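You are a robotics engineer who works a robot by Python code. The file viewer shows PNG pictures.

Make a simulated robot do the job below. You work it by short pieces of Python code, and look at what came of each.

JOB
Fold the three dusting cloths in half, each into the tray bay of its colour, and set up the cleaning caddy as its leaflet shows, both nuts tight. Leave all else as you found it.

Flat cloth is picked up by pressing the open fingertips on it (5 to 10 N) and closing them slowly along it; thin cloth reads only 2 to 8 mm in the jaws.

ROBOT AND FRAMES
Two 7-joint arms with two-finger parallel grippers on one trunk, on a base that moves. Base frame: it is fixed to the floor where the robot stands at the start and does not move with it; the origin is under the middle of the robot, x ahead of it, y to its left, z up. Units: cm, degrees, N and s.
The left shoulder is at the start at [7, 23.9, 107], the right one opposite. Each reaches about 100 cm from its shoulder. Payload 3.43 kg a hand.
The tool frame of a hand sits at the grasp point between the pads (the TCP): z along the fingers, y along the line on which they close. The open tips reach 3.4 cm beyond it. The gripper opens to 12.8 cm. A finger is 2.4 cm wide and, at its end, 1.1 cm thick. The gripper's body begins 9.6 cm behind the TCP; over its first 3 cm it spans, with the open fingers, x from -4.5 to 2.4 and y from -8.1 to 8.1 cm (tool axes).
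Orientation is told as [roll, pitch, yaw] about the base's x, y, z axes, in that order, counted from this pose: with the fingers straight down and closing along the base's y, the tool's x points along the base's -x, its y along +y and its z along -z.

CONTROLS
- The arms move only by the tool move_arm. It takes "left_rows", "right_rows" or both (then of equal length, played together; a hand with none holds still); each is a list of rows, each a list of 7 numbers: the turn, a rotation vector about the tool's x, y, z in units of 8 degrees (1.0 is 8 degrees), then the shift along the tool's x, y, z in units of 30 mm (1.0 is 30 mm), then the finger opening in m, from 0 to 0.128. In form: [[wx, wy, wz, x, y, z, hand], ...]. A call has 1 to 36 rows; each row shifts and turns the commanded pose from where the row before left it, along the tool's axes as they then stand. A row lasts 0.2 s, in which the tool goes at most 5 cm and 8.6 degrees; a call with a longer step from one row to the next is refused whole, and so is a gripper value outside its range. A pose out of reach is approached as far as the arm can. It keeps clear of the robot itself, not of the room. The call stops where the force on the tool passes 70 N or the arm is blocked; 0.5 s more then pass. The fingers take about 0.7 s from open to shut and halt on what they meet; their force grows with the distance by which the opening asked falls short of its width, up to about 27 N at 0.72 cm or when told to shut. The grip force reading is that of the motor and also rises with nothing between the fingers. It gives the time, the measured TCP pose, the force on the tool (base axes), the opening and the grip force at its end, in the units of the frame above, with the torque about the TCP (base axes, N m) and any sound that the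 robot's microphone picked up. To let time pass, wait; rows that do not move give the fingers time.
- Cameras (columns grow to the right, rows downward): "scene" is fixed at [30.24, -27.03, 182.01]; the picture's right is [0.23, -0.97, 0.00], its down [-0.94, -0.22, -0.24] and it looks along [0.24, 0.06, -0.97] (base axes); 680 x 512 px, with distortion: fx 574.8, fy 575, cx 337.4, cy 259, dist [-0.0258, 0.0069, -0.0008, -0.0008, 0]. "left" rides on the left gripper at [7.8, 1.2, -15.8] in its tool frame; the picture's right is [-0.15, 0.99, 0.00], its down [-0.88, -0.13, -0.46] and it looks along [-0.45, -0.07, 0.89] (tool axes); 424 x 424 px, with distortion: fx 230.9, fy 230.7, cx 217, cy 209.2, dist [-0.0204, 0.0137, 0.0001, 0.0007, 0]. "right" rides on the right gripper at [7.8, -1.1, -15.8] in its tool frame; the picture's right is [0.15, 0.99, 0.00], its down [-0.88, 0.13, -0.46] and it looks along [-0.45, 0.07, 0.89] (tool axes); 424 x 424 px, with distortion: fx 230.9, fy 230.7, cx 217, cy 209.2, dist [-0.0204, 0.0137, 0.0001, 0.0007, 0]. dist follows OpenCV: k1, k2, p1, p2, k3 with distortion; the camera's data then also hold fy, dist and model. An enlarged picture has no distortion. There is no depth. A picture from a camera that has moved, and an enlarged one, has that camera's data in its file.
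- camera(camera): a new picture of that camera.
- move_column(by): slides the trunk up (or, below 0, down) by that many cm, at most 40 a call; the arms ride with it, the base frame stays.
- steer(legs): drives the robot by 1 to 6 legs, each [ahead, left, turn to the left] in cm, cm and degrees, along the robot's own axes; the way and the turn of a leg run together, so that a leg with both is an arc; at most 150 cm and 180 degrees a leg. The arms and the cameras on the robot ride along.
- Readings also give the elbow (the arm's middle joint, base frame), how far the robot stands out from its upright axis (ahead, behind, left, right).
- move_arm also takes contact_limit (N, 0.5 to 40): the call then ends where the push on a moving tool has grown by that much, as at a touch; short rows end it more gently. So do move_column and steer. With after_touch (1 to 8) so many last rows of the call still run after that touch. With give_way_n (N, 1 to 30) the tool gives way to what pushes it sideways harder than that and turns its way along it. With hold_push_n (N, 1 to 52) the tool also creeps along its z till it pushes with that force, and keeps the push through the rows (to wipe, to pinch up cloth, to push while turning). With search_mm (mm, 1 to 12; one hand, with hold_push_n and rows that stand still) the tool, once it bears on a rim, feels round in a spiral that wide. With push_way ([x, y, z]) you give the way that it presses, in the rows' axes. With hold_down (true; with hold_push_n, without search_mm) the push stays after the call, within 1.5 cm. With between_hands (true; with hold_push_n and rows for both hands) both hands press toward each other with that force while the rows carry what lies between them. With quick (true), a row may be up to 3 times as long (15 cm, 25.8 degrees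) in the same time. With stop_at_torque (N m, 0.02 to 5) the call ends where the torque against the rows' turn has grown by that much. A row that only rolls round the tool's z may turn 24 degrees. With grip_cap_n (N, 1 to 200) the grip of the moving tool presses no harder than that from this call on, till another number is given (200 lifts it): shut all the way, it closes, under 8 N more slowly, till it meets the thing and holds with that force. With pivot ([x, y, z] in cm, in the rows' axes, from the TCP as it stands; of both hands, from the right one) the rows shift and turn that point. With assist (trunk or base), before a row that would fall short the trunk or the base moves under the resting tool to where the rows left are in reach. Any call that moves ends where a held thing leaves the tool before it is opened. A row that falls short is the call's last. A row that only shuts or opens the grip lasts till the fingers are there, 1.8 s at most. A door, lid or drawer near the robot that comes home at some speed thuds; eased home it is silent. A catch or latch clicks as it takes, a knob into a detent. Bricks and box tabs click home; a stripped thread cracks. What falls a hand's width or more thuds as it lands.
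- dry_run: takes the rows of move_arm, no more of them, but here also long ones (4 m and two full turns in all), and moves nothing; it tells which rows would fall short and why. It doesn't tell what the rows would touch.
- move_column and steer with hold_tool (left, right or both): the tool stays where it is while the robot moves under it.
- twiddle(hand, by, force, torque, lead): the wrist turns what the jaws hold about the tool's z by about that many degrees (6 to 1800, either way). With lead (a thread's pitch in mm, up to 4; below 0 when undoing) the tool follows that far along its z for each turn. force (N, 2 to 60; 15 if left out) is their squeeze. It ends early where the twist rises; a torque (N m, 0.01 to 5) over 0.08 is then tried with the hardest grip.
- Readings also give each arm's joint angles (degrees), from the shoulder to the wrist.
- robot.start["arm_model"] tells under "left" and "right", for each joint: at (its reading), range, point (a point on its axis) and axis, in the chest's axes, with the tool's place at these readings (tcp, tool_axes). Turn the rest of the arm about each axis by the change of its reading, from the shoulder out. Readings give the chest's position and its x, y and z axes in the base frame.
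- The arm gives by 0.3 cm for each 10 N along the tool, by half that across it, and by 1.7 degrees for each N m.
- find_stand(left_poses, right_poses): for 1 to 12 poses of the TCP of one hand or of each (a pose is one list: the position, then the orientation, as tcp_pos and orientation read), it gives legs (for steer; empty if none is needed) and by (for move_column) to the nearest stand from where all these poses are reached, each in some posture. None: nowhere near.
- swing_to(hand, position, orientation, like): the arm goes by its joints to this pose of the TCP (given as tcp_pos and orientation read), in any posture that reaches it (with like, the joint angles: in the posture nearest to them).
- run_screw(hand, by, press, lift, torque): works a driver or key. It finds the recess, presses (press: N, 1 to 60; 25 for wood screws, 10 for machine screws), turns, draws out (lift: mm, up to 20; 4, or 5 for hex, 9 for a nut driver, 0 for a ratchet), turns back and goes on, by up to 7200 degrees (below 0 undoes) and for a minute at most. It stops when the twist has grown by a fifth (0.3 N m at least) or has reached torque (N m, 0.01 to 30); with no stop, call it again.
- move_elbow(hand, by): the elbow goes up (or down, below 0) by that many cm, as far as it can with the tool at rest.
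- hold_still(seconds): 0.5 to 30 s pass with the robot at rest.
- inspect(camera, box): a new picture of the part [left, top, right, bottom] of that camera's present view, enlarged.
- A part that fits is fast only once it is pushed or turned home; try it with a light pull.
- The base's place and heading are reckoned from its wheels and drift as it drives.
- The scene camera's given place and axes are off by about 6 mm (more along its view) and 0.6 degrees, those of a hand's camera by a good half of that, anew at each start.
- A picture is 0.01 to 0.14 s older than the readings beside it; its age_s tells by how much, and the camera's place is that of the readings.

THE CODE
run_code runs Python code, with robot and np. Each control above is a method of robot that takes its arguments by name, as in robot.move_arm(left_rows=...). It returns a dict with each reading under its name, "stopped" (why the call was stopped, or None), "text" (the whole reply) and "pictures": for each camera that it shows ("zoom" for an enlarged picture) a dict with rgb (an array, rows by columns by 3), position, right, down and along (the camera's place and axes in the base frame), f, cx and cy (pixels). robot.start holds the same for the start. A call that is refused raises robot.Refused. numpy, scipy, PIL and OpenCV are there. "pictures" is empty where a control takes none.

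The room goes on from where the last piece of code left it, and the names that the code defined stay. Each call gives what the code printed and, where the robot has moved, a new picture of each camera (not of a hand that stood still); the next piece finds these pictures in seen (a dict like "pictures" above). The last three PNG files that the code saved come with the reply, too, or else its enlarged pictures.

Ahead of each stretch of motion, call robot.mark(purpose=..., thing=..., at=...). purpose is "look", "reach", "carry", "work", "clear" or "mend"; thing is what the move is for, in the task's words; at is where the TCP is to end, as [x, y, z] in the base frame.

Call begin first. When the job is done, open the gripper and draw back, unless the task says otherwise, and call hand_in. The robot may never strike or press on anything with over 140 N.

Request:
begin()

```text
The code runs in /workdir/runs/start0.
clock: 0.0
left_tcp_pos: [52.11, -3.02, 100.03]
left_orientation: [0.2, 0.1, 0.1]
left_ft_force: [-0.4, 0.7, 0.1]
left_torque: [0.02, 0.02, -0.03]
left_grip_width: 12.8
left_grasp_force: 0.2
left_joint angles: [98.5, 11.7, -74.3, 99.7, -78.6, 105.5, -89.3]
left_elbow: [48.94, 29.64, 114.12]
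right_tcp_pos: [41.08, -44.03, 107.27]
right_orientation: [0.1, 0.1, 0.0]
right_ft_force: [-0.6, -0.4, -0.3]
right_torque: [-0.01, -0.01, -0.04]
right_grip_width: 12.81
right_grasp_force: 0.1
right_joint angles: [-3.3, 119.4, 21.9, 117.4, -56.0, 90.7, -145.7]
right_elbow: [11.06, -60.77, 129.2]
trunk travel left (down, up): [-55.0, 39.0]
robot x, y, heading: [-0.06, 0.05, 0.0]
stands out: [58.6, 29.9, 35.9, 69.7]
chest position: [0.41, -0.03, 106.88]
chest axes: [[1.0, 0.0, -0.0033], [0.0, 1.0, 0.0017], [0.0033, -0.0017, 1.0]]
at 0 s; pictures: scene, right, left
```

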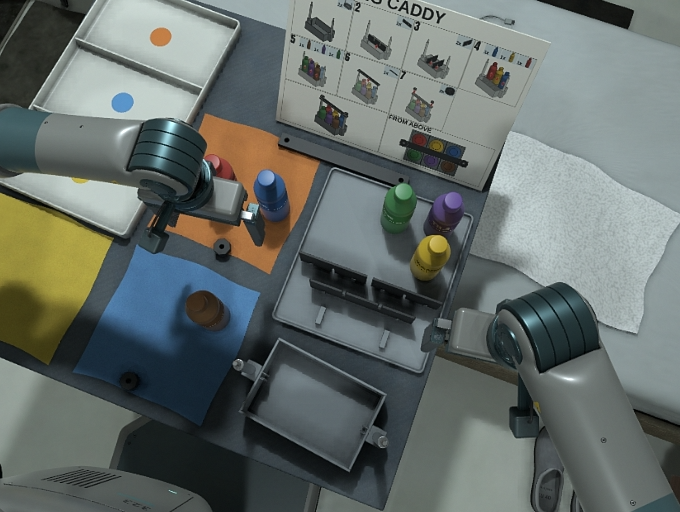

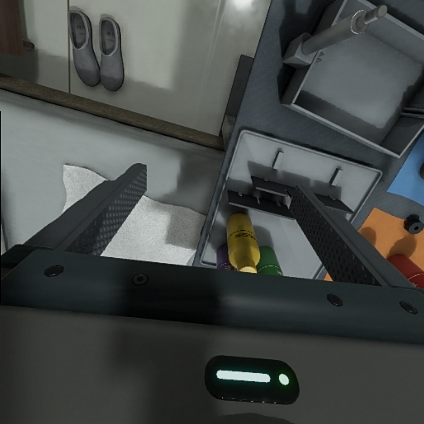

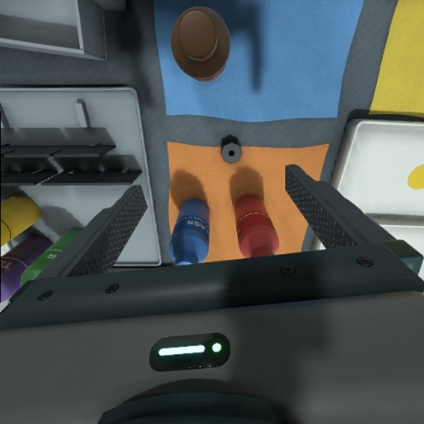

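```python
import json
print(robot.start.keys())
print(robot.start['text'] if 'text' in robot.start else '')
for k,v in robot.start['pictures'].items():
    print(k,{a:b for a,b in v.items() if a!='rgb'})
print(robot.start['arm_model'])
r=robot.inspect(camera='scene',box=[270,0,560,200])
print(r['text'])
print({a:b for a,b in r['pictures']['zoom'].items() if a!='rgb'}, r['pictures']['zoom']['rgb'].shape)
```

```text
dict_keys(['stopped', 'text', 'clock', 'left_tcp_pos', 'left_orientation', 'left_ft_force', 'left_torque', 'left_grip_width', 'left_grasp_force', 'left_joint angles', 'left_elbow', 'right_tcp_pos', 'right_orientation', 'right_ft_force', 'right_torque', 'right_grip_width', 'right_grasp_force', 'right_joint angles', 'right_elbow', 'trunk travel left (down, up)', 'robot x, y, heading', 'stands out', 'chest position', 'chest axes', 'pictures', 'arm_model'])
clock: 0.0
left_tcp_pos: [52.11, -3.02, 100.03]
left_orientation: [0.2, 0.1, 0.1]
left_ft_force: [-0.4, 0.7, 0.1]
left_torque: [0.02, 0.02, -0.03]
left_grip_width: 12.8
left_grasp_force: 0.2
left_joint angles: [98.5, 11.7, -74.3, 99.7, -78.6, 105.5, -89.3]
left_elbow: [48.94, 29.64, 114.12]
right_tcp_pos: [41.08, -44.03, 107.27]
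right_orientation: [0.1, 0.1, 0.0]
right_ft_force: [-0.6, -0.4, -0.3]
right_torque: [-0.01, -0.01, -0.04]
right_grip_width: 12.81
right_grasp_force: 0.1
right_joint angles: [-3.3, 119.4, 21.9, 117.4, -56.0, 90.7, -145.7]
right_elbow: [11.06, -60.77, 129.2]
trunk travel left (down, up): [-55.0, 39.0]
robot x, y, heading: [-0.06, 0.05, 0.0]
stands out: [58.6, 29.9, 35.9, 69.7]
chest position: [0.41, -0.03, 106.88]
chest axes: [[1.0, 0.0, -0.0033], [0.0, 1.0, 0.0017], [0.0033, -0.0017, 1.0]]
scene {'position': array([ 30.24, -27.03, 182.01]), 'right': array([ 0.2288, -0.9735,  0.    ]), 'down': array([-0.9443, -0.2219, -0.2428]), 'along': array([ 0.2364,  0.0555, -0.9701]), 'f': 574.8, 'cx': 337.4, 'cy': 259.0, 'fy': 575.0, 'dist': array([-0.0258,  0.0069, -0.0008, -0.0008,  0.    ]), 'model': 'radial', 'age_s': 0.077}
right {'position': array([ 33.23, -45.32, 123.15]), 'right': array([-0.1469,  0.9891,  0.    ]), 'down': array([0.8807, 0.1308, 0.4551]), 'along': array([ 0.4502,  0.0668, -0.8904]), 'f': 230.9, 'cx': 217.0, 'cy': 209.2, 'fy': 230.7, 'dist': array([-0.0204,  0.0137,  0.0001,  0.0007,  0.    ]), 'model': 'radial', 'age_s': 0.03}
left {'position': array([ 44.38,  -1.94, 115.91]), 'right': array([1.460e-01, 9.892e-01, 6.000e-04]), 'down': array([ 0.8816, -0.1304,  0.4535]), 'along': array([ 0.4487, -0.0656, -0.8913]), 'f': 230.9, 'cx': 217.0, 'cy': 209.2, 'fy': 230.7, 'dist': array([-0.0204,  0.0137,  0.0001,  0.0007,  0.    ]), 'model': 'radial', 'age_s': 0.027}
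{'left': {'at': [98.54, 11.67, -74.28, 99.7, -78.56, 105.52, -89.25], 'range': [[-66.0, 170.0], [-23.0, 147.0], [-147.0, 147.0], [2.0, 144.0], [-164.0, 164.0], [-115.0, 115.0], [-172.0, 172.0]], 'point': [[6.64, 16.51, 0.03], [6.64, 24.13, 0.02], [19.08, 26.73, 1.92], [48.61, 29.73, 7.35], [51.65, 19.49, 10.89], [51.33, -2.55, 17.07], [51.36, -2.56, 11.57]], 'axis': [[0.0, -1.0, 0.0017], [-0.1518, 0.0017, 0.9884], [-0.968, -0.2025, -0.1483], [0.2003, -0.267, -0.9427], [0.014, 0.9628, -0.2697], [0.9999, -0.013, 0.0056], [-0.0056, 0.0024, 1.0]], 'slides': [False, False, False, False, False, False, False], 'tcp': [51.46, -2.6, -6.53], 'tool_axes': [[-1.0, -0.0001, -0.0056], [-0.0001, 1.0, -0.0024], [0.0056, -0.0024, -1.0]]}, 'right': {'at': [-3.35, 119.41, 21.89, 117.44, -56.05, 90.7, -145.71], 'range': [[-66.0, 170.0], [-23.0, 147.0], [-147.0, 147.0], [2.0, 144.0], [-164.0, 164.0], [-115.0, 115.0], [-172.0, 172.0]], 'point': [[6.64, -16.14, 0.09], [6.64, -23.76, 0.1], [6.99, -34.94, 6.42], [10.88, -60.44, 22.06], [21.27, -56.61, 24.06], [40.17, -43.71, 24.42], [40.2, -43.72, 18.92]], 'axis': [[0.0, -1.0, 0.0017], [-0.9985, 0.0001, 0.055], [0.027, -0.8703, 0.4918], [-0.3278, 0.457, 0.8268], [0.8257, 0.5639, 0.0156], [-0.5639, 0.8258, -0.0046], [0.0054, -0.0019, -1.0]], 'slides': [False, False, False, False, False, False, False], 'tcp': [40.3, -43.75, 0.82], 'tool_axes': [[-1.0, -0.0006, -0.0054], [-0.0006, 1.0, -0.0019], [0.0054, -0.0019, -1.0]]}}
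2.33 times; it has an f, cx and cy of its own
{'position': array([ 30.24, -27.03, 182.01]), 'right': array([ 0.2288, -0.9735,  0.    ]), 'down': array([-0.9443, -0.2219, -0.2428]), 'along': array([ 0.2364,  0.0555, -0.9701]), 'f': 1337.5, 'cx': 157.2, 'cy': 616.2, 'age_s': 0.077} (513, 680, 3)
at 0 s; pictures: 002_zoom.png
```

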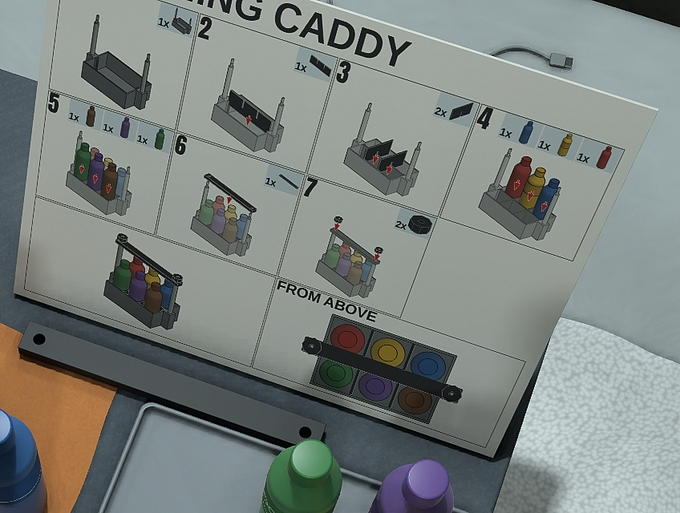

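```python
from PIL import Image
def save(p,name): Image.fromarray(p['rgb']).save(name)
def zoom(cam,box,name=None):
    r=robot.inspect(camera=cam,box=box); p=r['pictures']['zoom']
    if name: save(p,name)
    return p
z=zoom('scene',[290,0,400,83],'a.png')
z=zoom('scene',[405,15,525,105],'b.png')
z=zoom('scene',[285,35,405,125],'c.png')
```

```text
at 0 s; pictures: a.png, b.png, c.png
```

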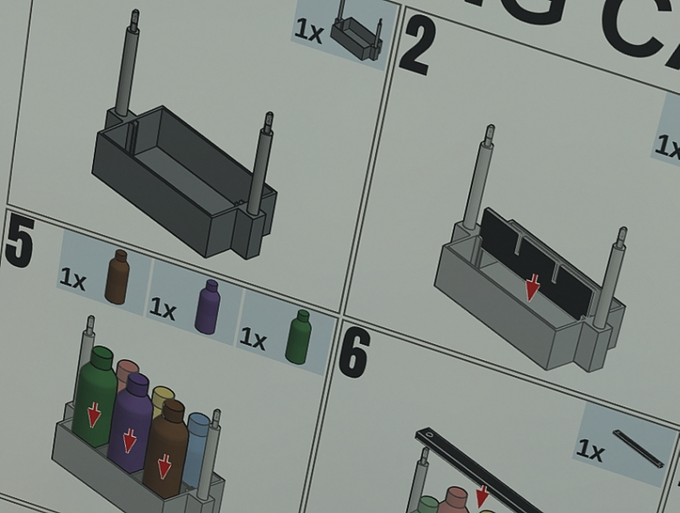

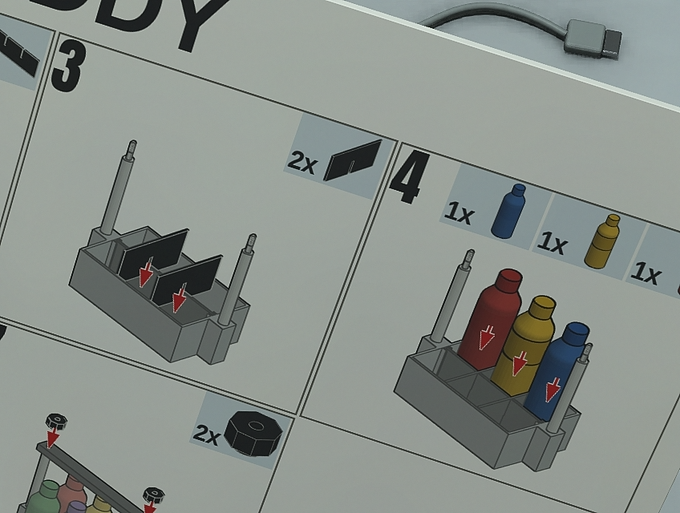

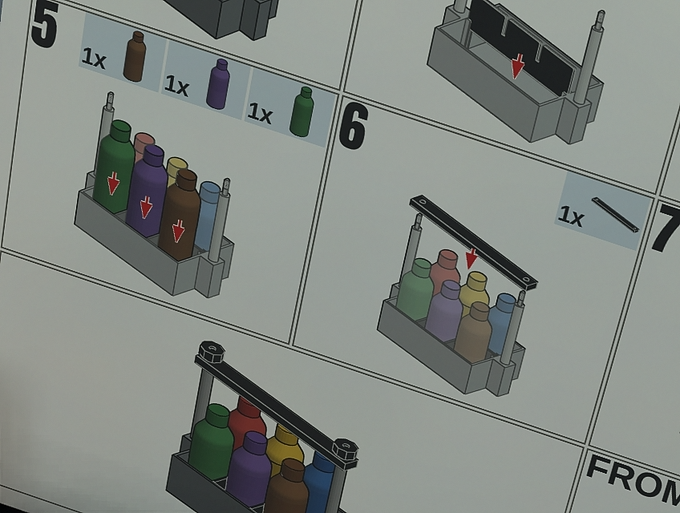

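```python
z=zoom('scene',[370,85,490,185],'a.png')
z=zoom('scene',[220,325,410,490],'b.png')
z=zoom('scene',[280,230,460,370],'c.png')
```

```text
at 0 s; pictures: a.png, b.png, c.png
```

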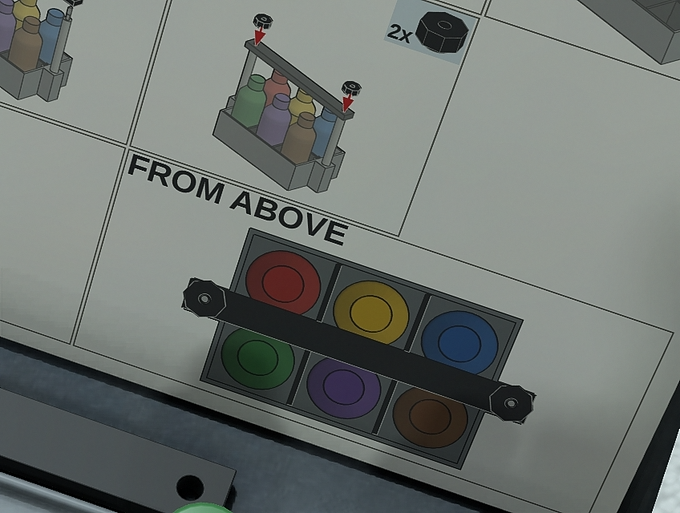

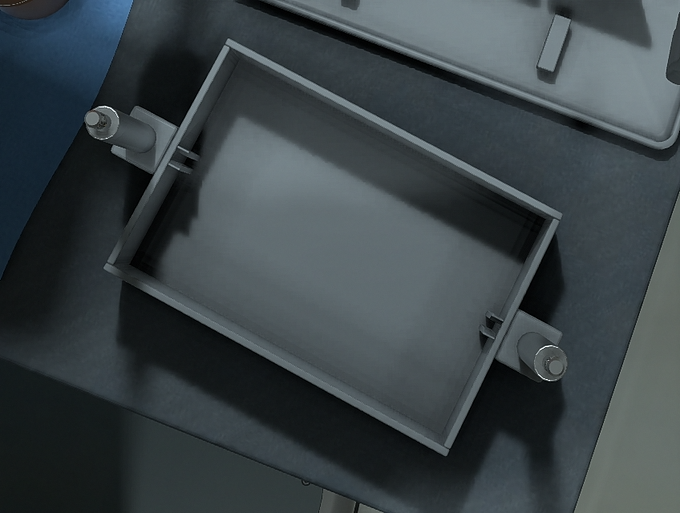

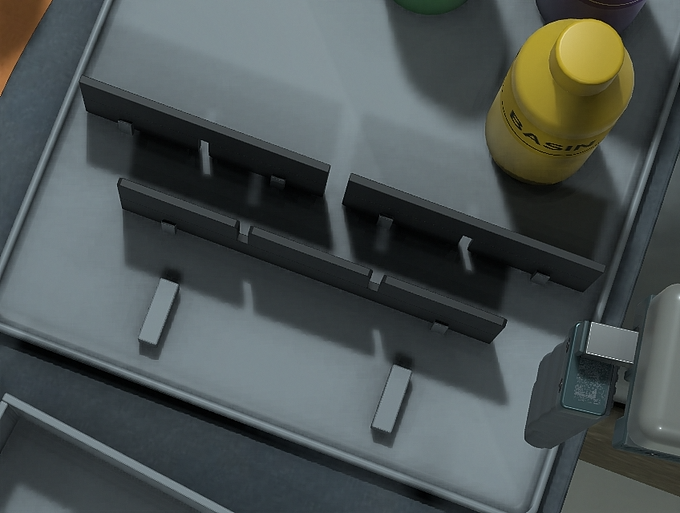

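```python
z=zoom('scene',[0,0,300,226],'a.png')
z=zoom('scene',[0,180,330,430],'b.png')
z=zoom('scene',[170,100,440,300],'c.png')
```

```text
at 0 s; pictures: a.png, b.png, c.png
```

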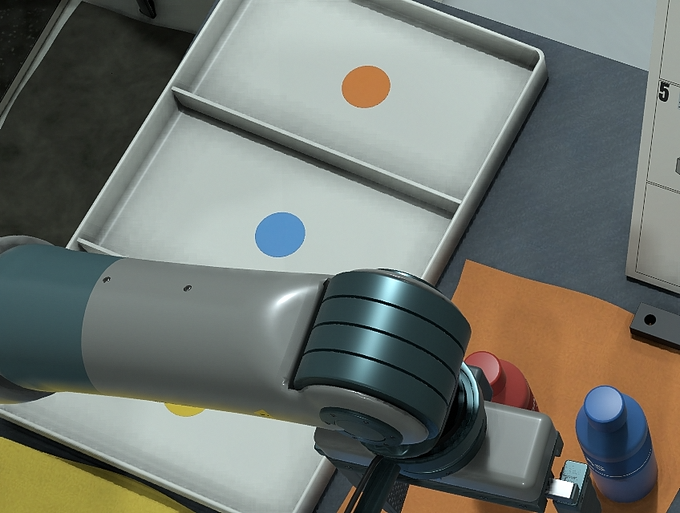

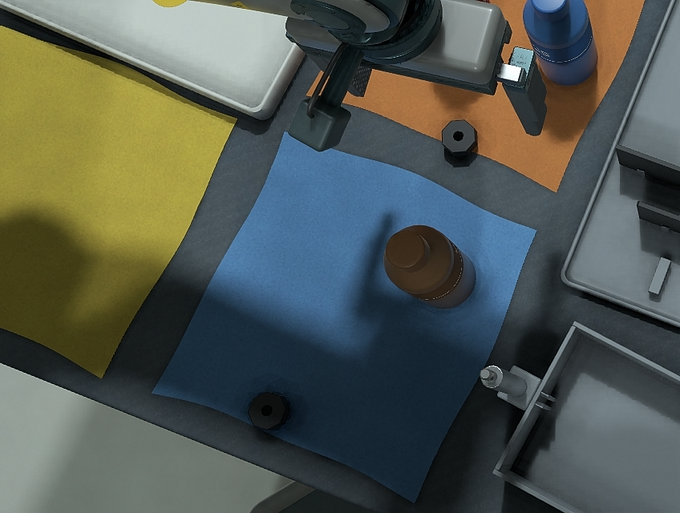

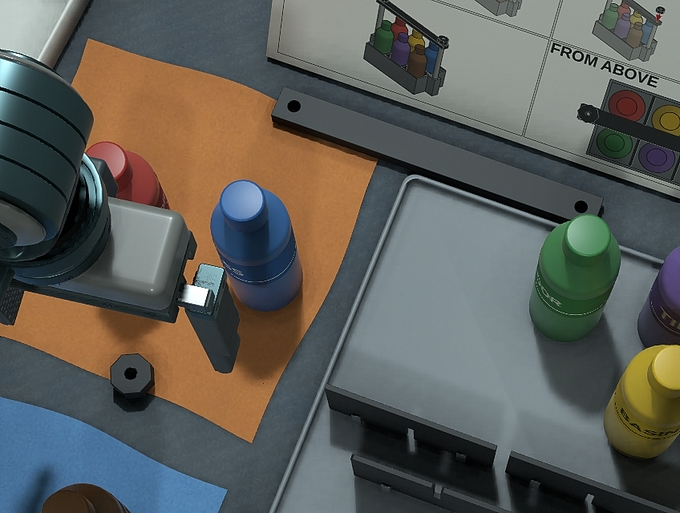

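```python
z=zoom('left',[0,0,212,212],'a.png')
z=zoom('left',[140,0,424,284],'b.png')
z=zoom('right',[200,0,424,224],'c.png')
```

```text
at 0 s; pictures: a.png, b.png, c.png
```

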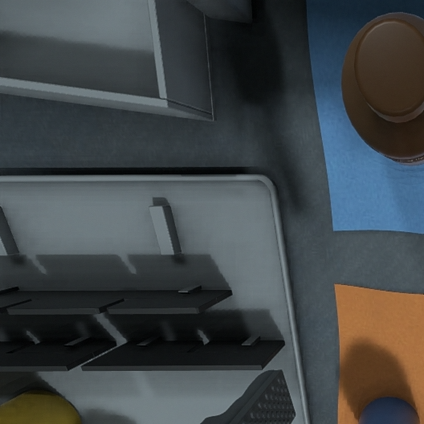

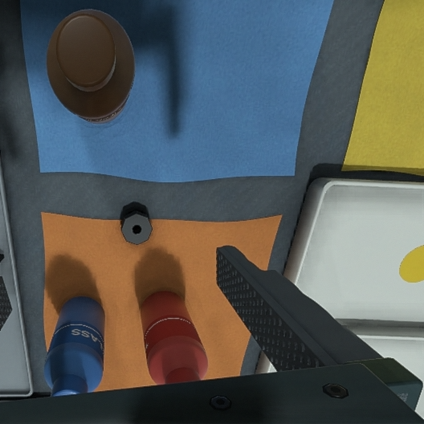

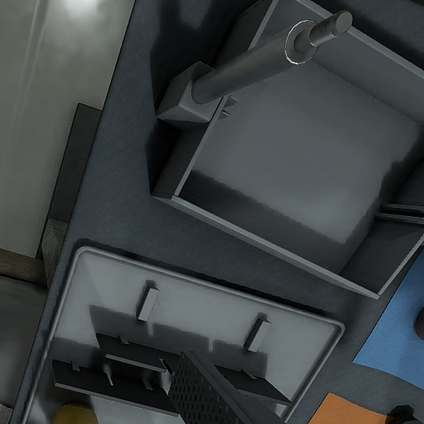

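```python
import cv2
from scipy.spatial.transform import Rotation as Rot
np.set_printoptions(precision=2,suppress=True,linewidth=160)
def ray(p,u,v):
    fx=p['f'];fy=p.get('fy',fx)
    if 'dist' in p and p['dist'] is not None:
        K=np.array([[fx,0,p['cx']],[0,fy,p['cy']],[0,0,1.]])
        x,y=cv2.undistortPoints(np.array([[[u,v]]],float),K,np.array(p['dist'],float))[0,0]
    else: x=(u-p['cx'])/fx;y=(v-p['cy'])/fy
    d=x*np.array(p['right'])+y*np.array(p['down'])+np.array(p['along'])
    return np.array(p['position'],float),d/np.linalg.norm(d)
def onz(p,u,v,z):
    o,d=ray(p,u,v);return o+d*(z-o[2])/d[2]
def tri(*obs):
    A=np.zeros((3,3));b=np.zeros(3);rs=[]
    for p,u,v in obs:
        o,d=ray(p,u,v);M=np.eye(3)-np.outer(d,d);A+=M;b+=M@o;rs.append((o,M))
    X=np.linalg.solve(A,b)
    return X,[round(float(np.linalg.norm(M@(X-o))),2) for o,M in rs]
def proj(p,X):
    X=np.atleast_2d(np.array(X,float))-p['position']
    x=X@p['right'];y=X@p['down'];z=X@p['along'];x=x/z;y=y/z
    if 'dist' in p and p['dist'] is not None:
        k1,k2,p1,p2,k3=p['dist'];r2=x*x+y*y;f=1+k1*r2+k2*r2*r2+k3*r2**3
        x,y=x*f+2*p1*x*y+p2*(r2+2*x*x),y*f+p1*(r2+2*y*y)+2*p2*x*y
    return np.squeeze(np.c_[x*p['f']+p['cx'],y*p.get('fy',p['f'])+p['cy']])
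S0=robot.start['pictures']['scene'];L0=robot.start['pictures']['left'];R0=robot.start['pictures']['right']
sB=zoom('scene',[0,180,330,430]); sC=zoom('scene',[170,100,440,300]); sCad=zoom('scene',[220,325,410,490]); sDiv=zoom('scene',[280,230,460,370])
lA=zoom('left',[0,0,212,212]); lB=zoom('left',[140,0,424,284]); rA=zoom('right',[200,0,424,224])
print('blue corner R',tri((sB,536,231),(lB,41,172)))
print('blue corner L',tri((sB,286,132),(lB,295,176)))
print('orange corner',tri((sB,557,191),(lB,41,212)))
print('yellow corner',tri((sB,236,119),(lB,342,169)))
print('nut top',tri((sB,458,136),(lB,136.5,229)))
print('brown top',tri((sB,406,247),(lB,86,50)))
print('caddy corner far left',tri((sCad,228,41),(lA,165,104),(rA,377,296)))
print('caddy corner far right',tri((sCad,560,215),(rA,172,201)))
print('post R top',tri((sCad,556,367),(rA,343,20)))
print('post R shoulder',tri((sCad,549,363),(rA,303,41)))
print('holder',tri((sDiv,171,281),(rA,258,343)))
```

```text
blue corner R (array([45.88, -9.25, 80.85]), [0.3, 0.3])
blue corner L (array([51.82, 20.41, 68.22]), [0.31, 0.31])
orange corner (array([ 49.57, -10.13,  81.23]), [0.16, 0.16])
yellow corner (array([50.97, 23.23, 73.54]), [0.3, 0.3])
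nut top (array([51.72, -1.11, 84.7 ]), [0.22, 0.22])
brown top (array([40.17, -2.64, 95.05]), [0.22, 0.22])
caddy corner far left (array([ 38.2 , -15.31,  86.78]), [0.13, 0.34, 0.21])
caddy corner far right (array([ 33.38, -34.43,  86.54]), [0.08, 0.08])
post R top (array([ 26.45, -34.43, 102.08]), [0.1, 0.1])
post R shoulder (array([ 26.43, -34.35,  99.19]), [0.09, 0.09])
holder (array([ 45.19, -20.91,  82.19]), [0.43, 0.43])
at 0 s; pictures: 019_zoom.png, 020_zoom.png, 021_zoom.png
```

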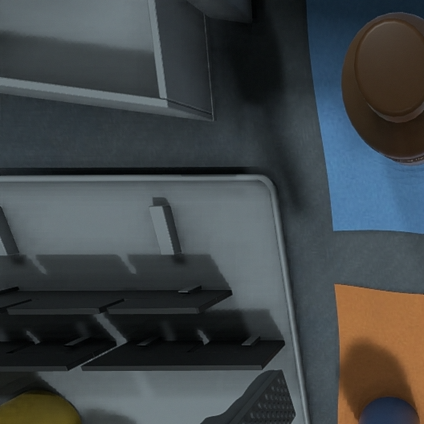

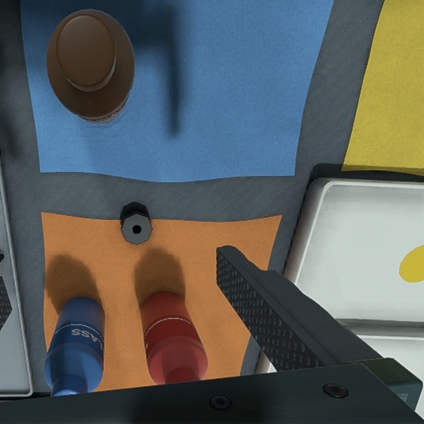

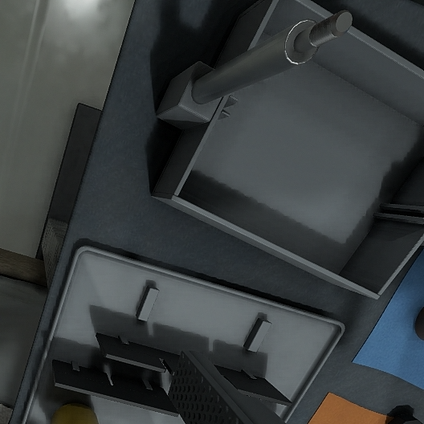

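```python
from PIL import ImageDraw
def ortho(p,z,x0,x1,y0,y1,s=8,grid=5,name=None,gain=1.0):
    # image: up = +x, left = +y
    H=int((x1-x0)*s);W=int((y1-y0)*s)
    vv,uu=np.mgrid[0:H,0:W]
    X=np.c_[(x1-vv.ravel()/s),(y1-uu.ravel()/s),np.full(H*W,z)]
    uv=proj(p,X).astype(np.float32)
    im=cv2.remap(p['rgb'],uv[:,0].reshape(H,W),uv[:,1].reshape(H,W),cv2.INTER_CUBIC)
    im=np.clip(im.astype(float)*gain,0,255).astype(np.uint8)
    I=Image.fromarray(im);d=ImageDraw.Draw(I,'RGBA')
    if grid:
        for x in np.arange(np.ceil(x0/grid)*grid,x1,grid):
            d.line([(0,(x1-x)*s),(W,(x1-x)*s)],fill=(255,255,0,60));d.text((0,(x1-x)*s),'%g'%x,fill=(255,0,0,255))
        for y in np.arange(np.ceil(y0/grid)*grid,y1,grid):
            d.line([((y1-y)*s,0),((y1-y)*s,H)],fill=(255,255,0,60));d.text(((y1-y)*s,0),'%g'%y,fill=(255,0,0,255))
    if name:I.save(name)
    return I
ortho(S0,80.5,10,115,-60,55,s=9,name='a.png',gain=1.3)
```

```text
at 0 s; pictures: a.png
```

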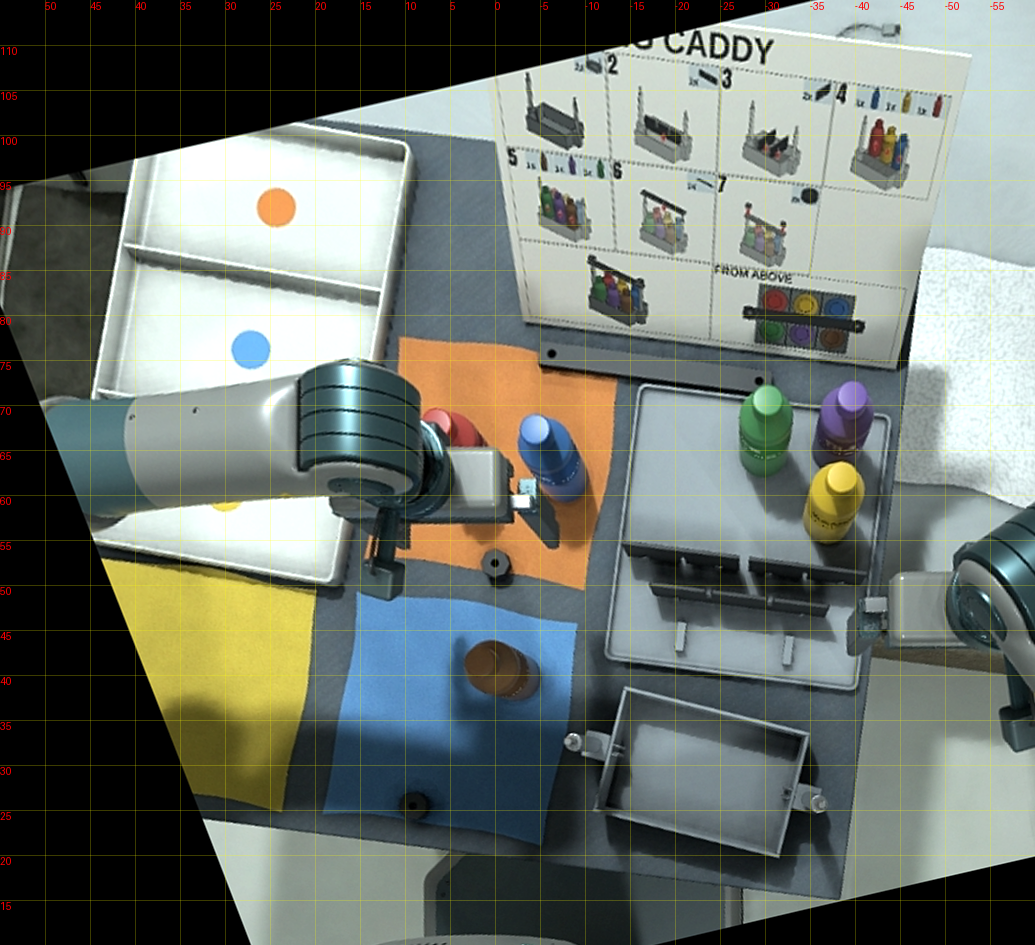

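```python
sCL=zoom('scene',[225,330,335,413],'a.png')
sCR=zoom('scene',[305,385,415,468+8],'b.png')
sD1=zoom('scene',[292,245,402,328],'c.png')
print(sCL['f'],sCR['f'],sD1['f'])
```

```text
3536.2 3211.2 3548.4
at 0 s; pictures: a.png, b.png, c.png
```

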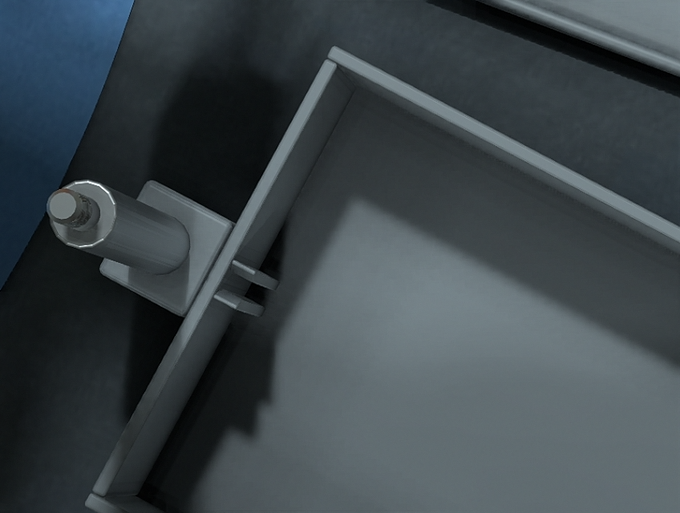

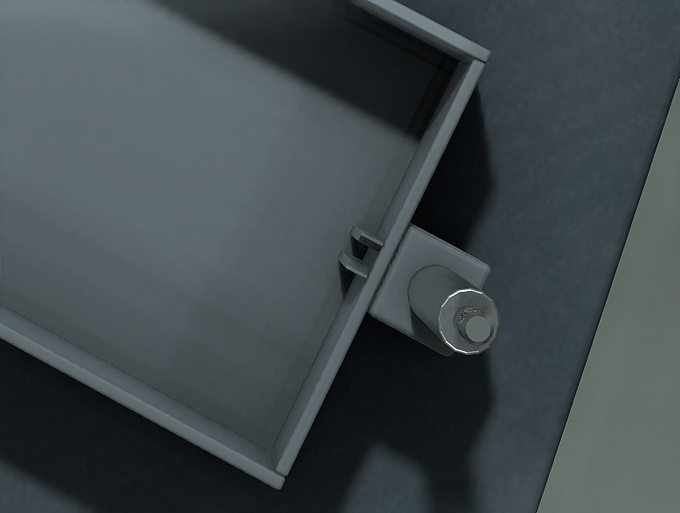

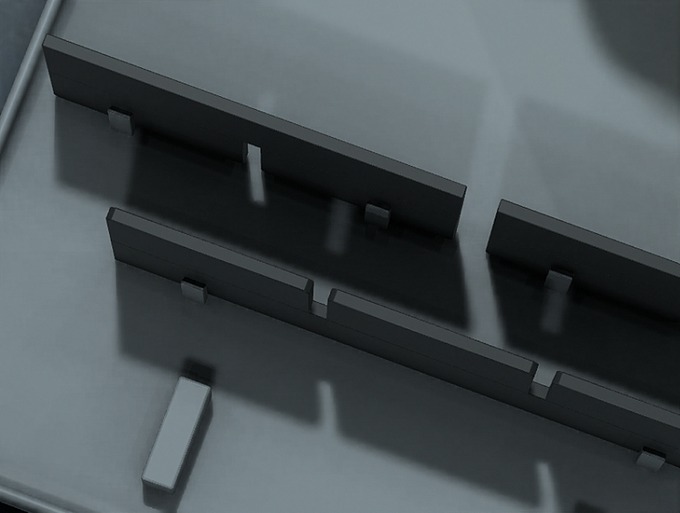

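```python
def show(p,name,gain=1.0,gamma=1.0,scale=1.5,step=50,pts=None,lines=None,crop=None):
    im=p['rgb'].astype(float)/255
    im=np.clip((im*gain)**gamma,0,1)
    I=Image.fromarray((im*255).astype(np.uint8))
    x0,y0=0,0
    if crop: I=I.crop(crop);x0,y0=crop[:2]
    W,H=I.size
    I=I.resize((int(W*scale),int(H*scale)),Image.BICUBIC);d=ImageDraw.Draw(I,'RGBA')
    f=lambda u,v:((u-x0+.5)*scale-.5,(v-y0+.5)*scale-.5)
    if step:
        for u in range((x0//step+1)*step,x0+W,step):
            a=f(u,0)[0];d.line([(a,0),(a,H*scale)],fill=(255,255,0,45));d.text((a+2,0),str(u),fill=(255,60,60,255))
        for v in range((y0//step+1)*step,y0+H,step):
            a=f(0,v)[1];d.line([(0,a),(W*scale,a)],fill=(255,255,0,45));d.text((0,a+1),str(v),fill=(255,60,60,255))
    if pts is not None:
        for u,v in np.atleast_2d(proj(p,pts)):
            a,b=f(u,v);d.line([(a-4,b),(a+4,b)],fill=(255,0,0,255));d.line([(a,b-4),(a,b+4)],fill=(255,0,0,255))
    if lines is not None:
        for L in lines:
            d.line([f(u,v) for u,v in proj(p,L)],fill=(0,255,0,200))
    I.save(name)
sD2=zoom('scene',[345,260,455,343])
rD=zoom('right',[215,140,365,290])
lD=zoom('left',[0,70,150,220])
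show(sD2,'a.png',gain=1.6,gamma=0.8,scale=1,step=0)
show(rD,'b.png',gain=2,gamma=0.7,scale=2,step=0)
show(lD,'c.png',gain=2,gamma=0.7,scale=2,step=0)
```

```text
at 0 s; pictures: a.png, b.png, c.png
```

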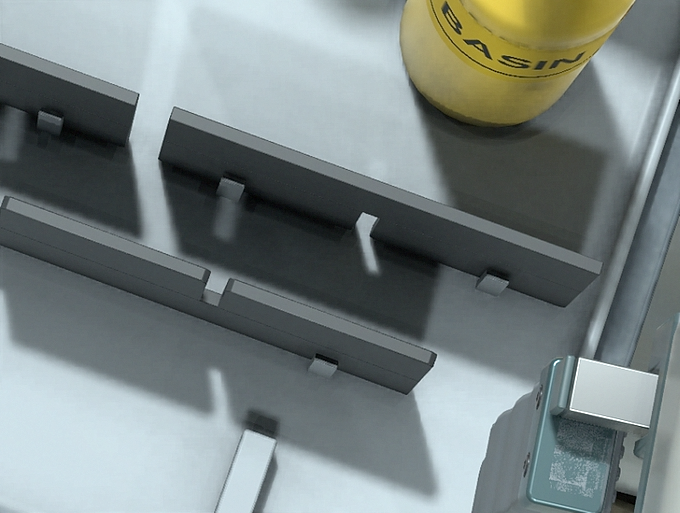

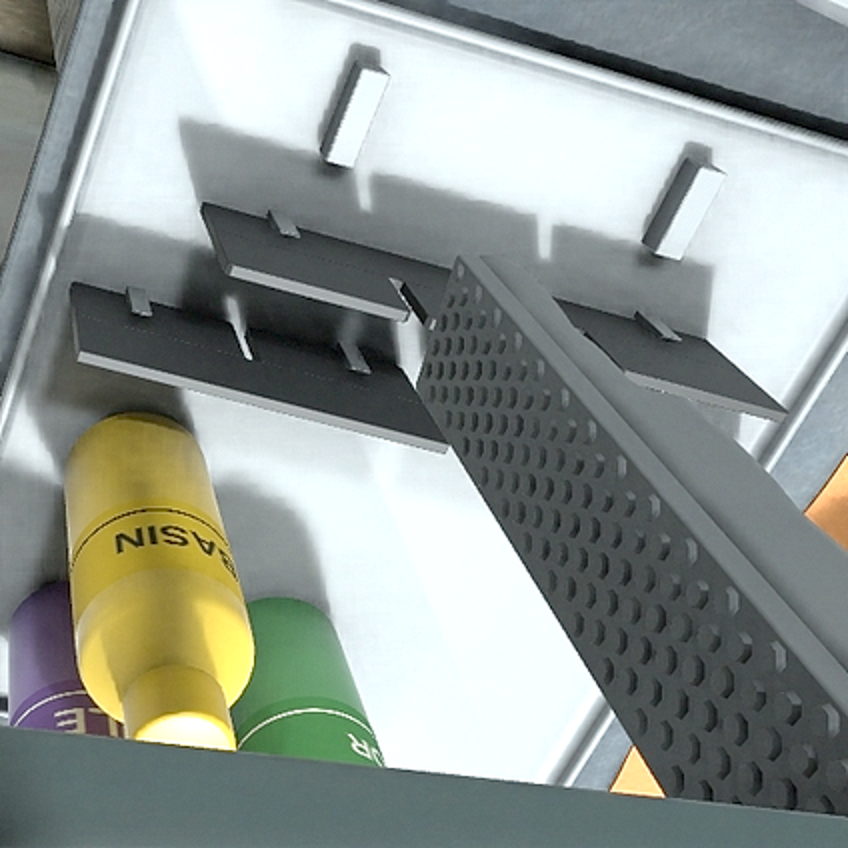

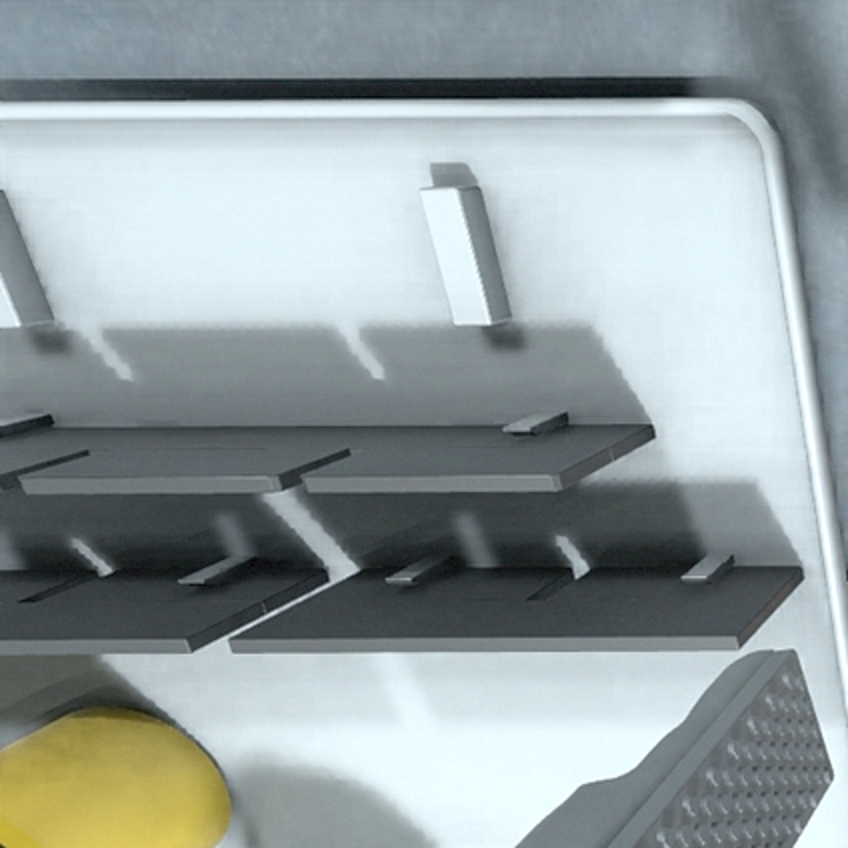

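```python
RZ0=np.diag([-1.,1,-1])
def Rori(o): return Rot.from_euler('xyz',o,degrees=True).as_matrix()@RZ0
def oriR(R): return Rot.from_matrix(R@RZ0).as_euler('xyz',degrees=True)
last=dict(robot.start)
def upd(r):
    for k,v in r.items():
        if k not in('pictures',): last[k]=v
    return r
def pose(h): return np.array(last[h+'_tcp_pos'],float),Rori(last[h+'_orientation'])
def rows_from(P0,R0_,seq):
    rows=[];p,R=np.array(P0,float),R0_
    for q,Q,g in seq:
        w=Rot.from_matrix(R.T@Q).as_rotvec(degrees=True)/8
        t=R.T@(np.array(q)-p)/3
        rows.append([*map(float,w),*map(float,t),float(np.clip(g/100,0,0.128))]);p,R=np.array(q,float),Q
    return rows
def dry(h,wps,start=None):
    p,R=start or pose(h)
    seq=[(np.array(w[0],float),Rori(w[1]),w[2] if len(w)>2 else 5) for w in wps]
    r=robot.dry_run(**{h+'_rows':rows_from(p,R,seq)});return r
r=dry('right',[([48,-27,100],[0,0,-97]),([48,-27,88],[0,0,-97]),([48,-27,98],[0,0,-97]),([29,-23,98],[0,0,-104]),([29,-23,88],[0,0,-104])])
print(r)
r=dry('left',[([48,-27,100],[0,0,-97]),([48,-27,88],[0,0,-97]),([48,-27,98],[0,0,-97]),([29,-23,98],[0,0,-104]),([29,-23,88],[0,0,-104])])
print(r['text'])
r=dry('left',[([48,-27,100],[0,0,83]),([48,-27,88],[0,0,83]),([48,-27,98],[0,0,83]),([29,-23,98],[0,0,76]),([29,-23,88],[0,0,76])])
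print(r['text'])
```

```text
{'stopped': None, 'text': 'right hand would fall short: row 4, 5 (row 4: joint 4 at its end (1 is at the shoulder); short by 5.7 cm and 2.0 degrees; the last pose is in reach with the trunk moved by -20.0 cm; with assist the robot looks for a place from which the rows are in reach)', 'right hand would fall short': 'row 4, 5 (row 4: joint 4 at its end (1 is at the shoulder); short by 5.7 cm and 2.0 degrees; the last pose is in reach with the trunk moved by -20.0 cm; with assist the robot looks for a place from which the rows are in reach)', 'pictures': {}}
left hand would fall short: row 1, 2, 3, 4 (row 1: joint 7 at its end (1 is at the shoulder); short by 3.0 cm and 12.0 degrees; another posture of the arm reaches the last pose; with assist the robot looks for a place from which the rows are in reach)
every row is in reach
at 0 s; pictures: scene
```

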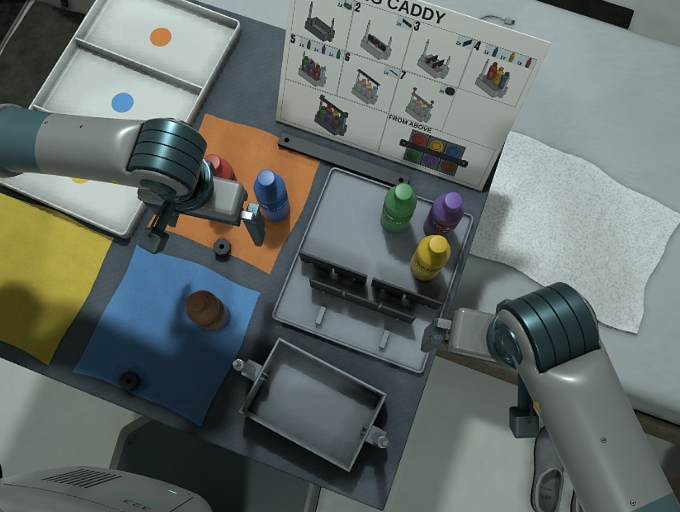

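```python
from scipy.optimize import least_squares
AM=robot.start['arm_model']
def fk(h,q,chest=None,axes=None,full=False):
    m=AM[h];R=np.eye(3);t=np.zeros(3);pts=[]
    for i in range(7):
        a=np.array(m['axis'][i]);a=a/np.linalg.norm(a);c=np.array(m['point'][i])
        pts.append(R@c+t)
        Ri=Rot.from_rotvec(a*np.radians(q[i]-m['at'][i])).as_matrix()
        t=t+R@(c-Ri@c);R=R@Ri
    P=R@np.array(m['tcp'])+t;Q=R@np.array(m['tool_axes']).T
    C=np.array(last['chest position'] if chest is None else chest);A=np.array(last['chest axes']).T if axes is None else axes
    if full: return A@P+C,A@Q,np.array(pts)@A.T+C
    return A@P+C,A@Q
for h in('left','right'):
    P,Q,pts=fk(h,last[h+'_joint angles'],full=True);print(P,oriR(Q),pts[3])
def ik(h,P,o,q0=None,chest=None,axes=None,margin=3,w=0.002):
    q0=np.array(last[h+'_joint angles'] if q0 is None else q0,float);rg=np.array(AM[h]['range']);Q=Rori(o)
    lo,hi=rg[:,0]+margin,rg[:,1]-margin
    def f(q):
        p,R=fk(h,q,chest,axes);return np.r_[p-P,Rot.from_matrix(R.T@Q).as_rotvec(degrees=True)*0.3,w*(q-q0)]
    s=least_squares(f,np.clip(q0,lo+.1,hi-.1),bounds=(lo,hi))
    return s.x,np.linalg.norm(s.fun[:6]),fk(h,s.x,chest,axes,True)[2][3]
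for dz in (0,-10,-15,-20):
    print('dz',dz);ch=np.array(last['chest position'])+[0,0,dz]
    for P,o in [([48,-27,89],[0,0,-97]),([29,-23,88],[0,0,-104]),([29,-23,100],[0,0,-104]),([28,-26,88],[0,0,-194]),([25,-28,94],[0,0,-104]),([25,-28,112],[0,0,-104]),([65,-38,94],[0,0,-97]),([74,-17,84],[0,0,-97])]:
        q,e,el=ik('right',np.array(P),o,q0=[-3,119,22,117,-56,90,-50],chest=ch);print(P,o,q.round(0),round(e,2),el.round(0))
```

```text
[ 51.87  -2.6  100.13] [-0.05 -0.13 -0.  ] [ 49.05  29.71 114.09]
[ 40.72 -43.77 107.54] [ 0.05 -0.17 -0.  ] [ 11.34 -60.51 128.8 ]
dz 0
[48, -27, 89] [0, 0, -97] [-40. 141.  31. 126. -68.  54. -24.] 0.0 [ 31. -50. 131.]
[29, -23, 88] [0, 0, -104] [-41. 142.  37. 141. -58.  57.  -7.] 6.33 [ 32. -49. 131.]
[29, -23, 100] [0, 0, -104] [-14. 144.  33. 141. -38.  62. -19.] 3.62 [ 18. -48. 141.]
[28, -26, 88] [0, 0, -194] [-32. 144.  20. 141. -52.  49.  68.] 6.89 [ 28. -48. 135.]
[25, -28, 94] [0, 0, -104] [-21. 129.  27. 141. -46.  70. -23.] 7.64 [ 20. -56. 132.]
[25, -28, 112] [0, 0, -104] [ 13. 134.  31. 139. -29.  81. -25.] 0.0 [  3. -53. 138.]
[65, -38, 94] [0, 0, -97] [-48. 142.  33.  86. -54.  69. -58.] 0.0 [ 35. -49. 128.]
[74, -17, 84] [0, 0, -97] [-63. 144.  49.  96. -72.  45. -34.] 8.7 [ 40. -47. 121.]
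dz -10
[48, -27, 89] [0, 0, -97] [-29. 141.  33. 121. -54.  64. -33.] 0.0 [ 26. -49. 126.]
[29, -23, 88] [0, 0, -104] [-18. 144.  34. 141. -40.  61. -18.] 4.32 [ 21. -48. 130.]
[29, -23, 100] [0, 0, -104] [  2. 142.  36. 138. -30.  71. -22.] 0.0 [  8. -49. 132.]
[28, -26, 88] [0, 0, -194] [-11. 144.  21. 141. -37.  60.  61.] 4.86 [ 17. -48. 131.]
[25, -28, 94] [0, 0, -104] [  1. 131.  29. 141. -35.  77. -23.] 3.86 [ 10. -55. 126.]
[25, -28, 112] [0, 0, -104] [ 16. 139.  34. 123. -23.  95. -31.] 0.0 [  1. -51. 130.]
[65, -38, 94] [0, 0, -97] [-42. 144.  35.  80. -49.  79. -62.] 0.0 [ 33. -48. 122.]
[74, -17, 84] [0, 0, -97] [-63. 144.  62.  90. -70.  62. -36.] 6.91 [ 40. -47. 112.]
dz -15
[48, -27, 89] [0, 0, -97] [-25. 142.  35. 117. -48.  69. -36.] 0.0 [ 24. -49. 122.]
[29, -23, 88] [0, 0, -104] [ -8. 143.  34. 141. -35.  64. -20.] 2.38 [ 15. -48. 127.]
[29, -23, 100] [0, 0, -104] [  5. 143.  37. 131. -26.  79. -25.] 0.0 [  7. -48. 127.]
[28, -26, 88] [0, 0, -194] [ -1. 144.  22. 141. -33.  64.  60.] 2.87 [ 11. -48. 127.]
[25, -28, 94] [0, 0, -104] [ 10. 133.  30. 141. -32.  79. -23.] 0.97 [  5. -54. 122.]
[25, -28, 112] [0, 0, -104] [ 15. 141.  35. 115. -21. 101. -33.] 0.0 [  0. -49. 126.]
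[65, -38, 94] [0, 0, -97] [-41. 144.  40.  75. -50.  87. -63.] 0.0 [ 32. -47. 117.]
[74, -17, 84] [0, 0, -97] [-63. 144.  68.  87. -70.  69. -36.] 6.65 [ 40. -47. 107.]
dz -20
[48, -27, 89] [0, 0, -97] [-21. 143.  36. 113. -44.  75. -40.] 0.0 [ 22. -48. 119.]
[29, -23, 88] [0, 0, -104] [  0. 142.  35. 141. -32.  68. -20.] 0.0 [  9. -49. 122.]
[29, -23, 100] [0, 0, -104] [  7. 144.  38. 123. -23.  86. -28.] 0.0 [  6. -47. 123.]
[28, -26, 88] [0, 0, -194] [  8. 144.  24. 141. -31.  67.  60.] 0.3 [  5. -48. 122.]
[25, -28, 94] [0, 0, -104] [ 14. 135.  31. 136. -28.  84. -26.] 0.0 [  2. -53. 118.]
[25, -28, 112] [0, 0, -104] [ 14. 144.  36. 105. -19. 108. -35.] 0.0 [  1. -47. 122.]
[65, -38, 94] [0, 0, -97] [-42. 144.  48.  69. -52.  96. -63.] 0.0 [ 33. -47. 112.]
[74, -17, 84] [0, 0, -97] [-63. 144.  75.  84. -70.  76. -37.] 6.76 [ 40. -46. 103.]
at 0 s; pictures: none, as the robot has not moved
```

```python
for dz in (0,-12,-20):
    print('dz',dz);ch=np.array(last['chest position'])+[0,0,dz]
    for P,o in [([48,-27,89],[0,0,-97]),([29,-23,88],[0,0,-104]),([29,-23,100],[0,0,-104]),([28,-26,88],[0,0,-14]),([25,-24,94],[0,0,-104]),([25,-24,108],[0,0,-104]),([65,-38,94],[0,0,-97]),([74,-17,84],[0,0,-97]),([45,-55,100],[0,0,0])]:
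        q,e,el=ik('right',np.array(P),o,q0=[110,40,-100,117,-70,90,0],chest=ch);print(P,o,q.round(0),round(e,2),el.round(0))
print('left')
for dz in (0,-12,-20):
    print('dz',dz);ch=np.array(last['chest position'])+[0,0,dz]
    for P,o in [([48,-27,89],[0,0,83]),([51,-34,89],[0,0,83]),([51,-34,98],[0,0,83]),([29,-23,88],[0,0,76]),([28,-26,88],[0,0,-14]),([31,-29,108],[0,0,76]),([26,-34,104],[0,0,0]),([25.5,9,84],[0,0,0]),([74,-17,84],[0,0,83])]:
        q,e,el=ik('left',np.array(P),o,chest=ch);print(P,o,q.round(0),round(e,2),el.round(0))
```

```text
dz 0
[48, -27, 89] [0, 0, -97] [ 107.   55. -102.  126.  -81.   86.  -14.] 0.0 [ 33. -57. 114.]
[29, -23, 88] [0, 0, -104] [ 122.   49. -121.  141.  -64.   74.    4.] 6.33 [ 34. -54. 122.]
[29, -23, 100] [0, 0, -104] [ 136.   52. -107.  141.  -48.   84.    5.] 3.62 [ 28. -56. 127.]
[28, -26, 88] [0, 0, -14] [ 117.   59. -115.  141.  -64.   81.  -91.] 6.89 [ 30. -59. 117.]
[25, -24, 94] [0, 0, -104] [ 138.   50. -125.  141.  -48.   77.   -4.] 7.96 [ 28. -55. 127.]
[25, -24, 108] [0, 0, -104] [144.  56. -93. 141. -35.  93.  10.] 1.83 [ 23. -57. 129.]
[65, -38, 94] [0, 0, -97] [ 108.   50. -102.   86.  -79.   92.  -48.] 0.0 [ 36. -55. 116.]
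[74, -17, 84] [0, 0, -97] [  97.   23. -103.   68.  -80.   83.  -40.] 0.0 [ 47. -38. 111.]
[45, -55, 100] [0, 0, 0] [ 117.   82.  -94.  106.  -80.  111. -154.] 0.0 [ 16. -66. 111.]
dz -12
[48, -27, 89] [0, 0, -97] [117.  54. -95. 120. -68.  97. -16.] 0.0 [ 32. -56. 107.]
[29, -23, 88] [0, 0, -104] [ 136.   52. -107.  141.  -48.   84.    5.] 3.62 [ 28. -56. 115.]
[29, -23, 100] [0, 0, -104] [138.  53. -85. 135. -38.  98.  12.] 0.0 [ 26. -56. 116.]
[28, -26, 88] [0, 0, -14] [125.  60. -93. 141. -47.  94. -84.] 4.14 [ 27. -59. 109.]
[25, -24, 94] [0, 0, -104] [ 146.   55. -100.  141.  -36.   90.    7.] 3.02 [ 23. -57. 117.]
[25, -24, 108] [0, 0, -104] [147.  52. -81. 127. -27. 106.  12.] 0.0 [ 22. -55. 120.]
[65, -38, 94] [0, 0, -97] [116.  46. -99.  78. -74. 104. -51.] 0.0 [ 36. -53. 109.]
[74, -17, 84] [0, 0, -97] [ 105.   22. -100.   64.  -75.   92.  -42.] 0.0 [ 47. -37. 105.]
[45, -55, 100] [0, 0, 0] [ 159.   70. -132.   95.  -68.  112. -159.] 0.0 [ 15. -63. 110.]
dz -20
[48, -27, 89] [0, 0, -97] [123.  51. -91. 113. -61. 104. -18.] 0.0 [ 32. -55. 103.]
[29, -23, 88] [0, 0, -104] [135.  54. -86. 141. -42.  94.  14.] 0.0 [ 27. -56. 107.]
[29, -23, 100] [0, 0, -104] [143.  50. -83. 123. -32. 106.   9.] 0.0 [ 25. -54. 111.]
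[28, -26, 88] [0, 0, -14] [119.  57. -66. 141. -39. 105. -71.] 0.3 [ 29. -58. 101.]
[25, -24, 94] [0, 0, -104] [143.  54. -82. 136. -31.  99.  14.] 0.0 [ 23. -57. 109.]
[25, -24, 108] [0, 0, -104] [160.  48. -92. 113. -24. 112.   3.] 0.0 [ 18. -53. 116.]
[65, -38, 94] [0, 0, -97] [122.  42. -97.  69. -73. 111. -55.] 0.0 [ 36. -50. 104.]
[74, -17, 84] [0, 0, -97] [111.  19. -98.  57. -73.  99. -45.] 0.0 [ 46. -35. 101.]
[45, -55, 100] [0, 0, 0] [ 167.   59. -143.   84.  -60.  112. -166.] 0.29 [ 15. -60. 109.]
left
dz 0
[48, -27, 89] [0, 0, 83] [ 93. -20. -84.  73. -88.  95.  -4.] 0.0 [ 46.   7. 109.]
[51, -34, 89] [0, 0, 83] [ 97. -20. -90.  68. -84.  79.  -9.] 4.07 [ 46.   6. 112.]
[51, -34, 98] [0, 0, 83] [108. -20. -90.  66. -73.  80. -11.] 4.24 [ 44.   6. 119.]
[29, -23, 88] [0, 0, 76] [ 99. -20. -88. 105. -82.  87.  21.] 0.0 [ 46.   6. 113.]
[28, -26, 88] [0, 0, -14] [102. -20. -90. 104. -81.  79. -70.] 1.82 [ 45.   6. 115.]
[31, -29, 108] [0, 0, 76] [136. -20. -90.  83. -45.  78.  -5.] 1.11 [ 34.   6. 135.]
[26, -34, 104] [0, 0, 0] [135. -20. -90.  92. -48.  62. -73.] 4.9 [ 35.   6. 135.]
[25.5, 9, 84] [0, 0, 0] [ 78.  15. -79. 141. -76. 104. -52.] 5.34 [49. 32. 99.]
[74, -17, 84] [0, 0, 83] [ 91. -20. -90.  26. -90.  86. -51.] 1.48 [ 46.   6. 107.]
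dz -12
[48, -27, 89] [0, 0, 83] [112. -20. -88.  66. -69.  93. -10.] 0.01 [ 43.   6. 110.]
[51, -34, 89] [0, 0, 83] [112. -20. -90.  64. -69.  81. -12.] 4.35 [ 43.   6. 109.]
[51, -34, 98] [0, 0, 83] [121. -20. -90.  58. -60.  83. -17.] 4.94 [ 40.   6. 115.]
[29, -23, 88] [0, 0, 76] [116. -18. -82. 100. -65.  85.  15.] 0.0 [ 43.   8. 113.]
[28, -26, 88] [0, 0, -14] [128. -20. -90.  97. -55.  73. -82.] 0.5 [ 38.   6. 119.]
[31, -29, 108] [0, 0, 76] [147. -20. -90.  68. -33.  89. -15.] 1.1 [ 28.   6. 128.]
[26, -34, 104] [0, 0, 0] [149. -20. -90.  78. -31.  73. -86.] 3.9 [ 27.   6. 129.]
[25.5, 9, 84] [0, 0, 0] [101.  17. -71. 141. -57.  95. -52.] 3.78 [ 48.  34. 104.]
[74, -17, 84] [0, 0, 83] [101. -20. -90.  24. -83.  92. -52.] 2.02 [ 45.   6. 102.]
dz -20
[48, -27, 89] [0, 0, 83] [122. -20. -90.  60. -58.  94. -15.] 0.47 [ 40.   6. 108.]
[51, -34, 89] [0, 0, 83] [120. -20. -90.  59. -61.  82. -16.] 4.86 [ 41.   6. 107.]
[51, -34, 98] [0, 0, 83] [129. -20. -90.  52. -54.  85. -21.] 5.88 [ 38.   6. 111.]
[29, -23, 88] [0, 0, 76] [126. -16. -79.  94. -55.  87.   8.] 0.0 [ 39.   9. 111.]
[28, -26, 88] [0, 0, -14] [128. -20. -80.  89. -55.  87. -83.] 0.0 [ 38.   6. 111.]
[31, -29, 108] [0, 0, 76] [152. -20. -90.  57. -29.  96. -20.] 2.04 [ 25.   6. 122.]
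[26, -34, 104] [0, 0, 0] [155. -20. -90.  67. -25.  81. -91.] 4.11 [ 24.   6. 122.]
[25.5, 9, 84] [0, 0, 0] [114.  21. -65. 141. -48.  92. -55.] 0.9 [ 44.  37. 105.]
[74, -17, 84] [0, 0, 83] [108. -20. -90.  22. -79.  95. -53.] 2.94 [44.  6. 99.]
at 0 s; pictures: none, as the robot has not moved
```

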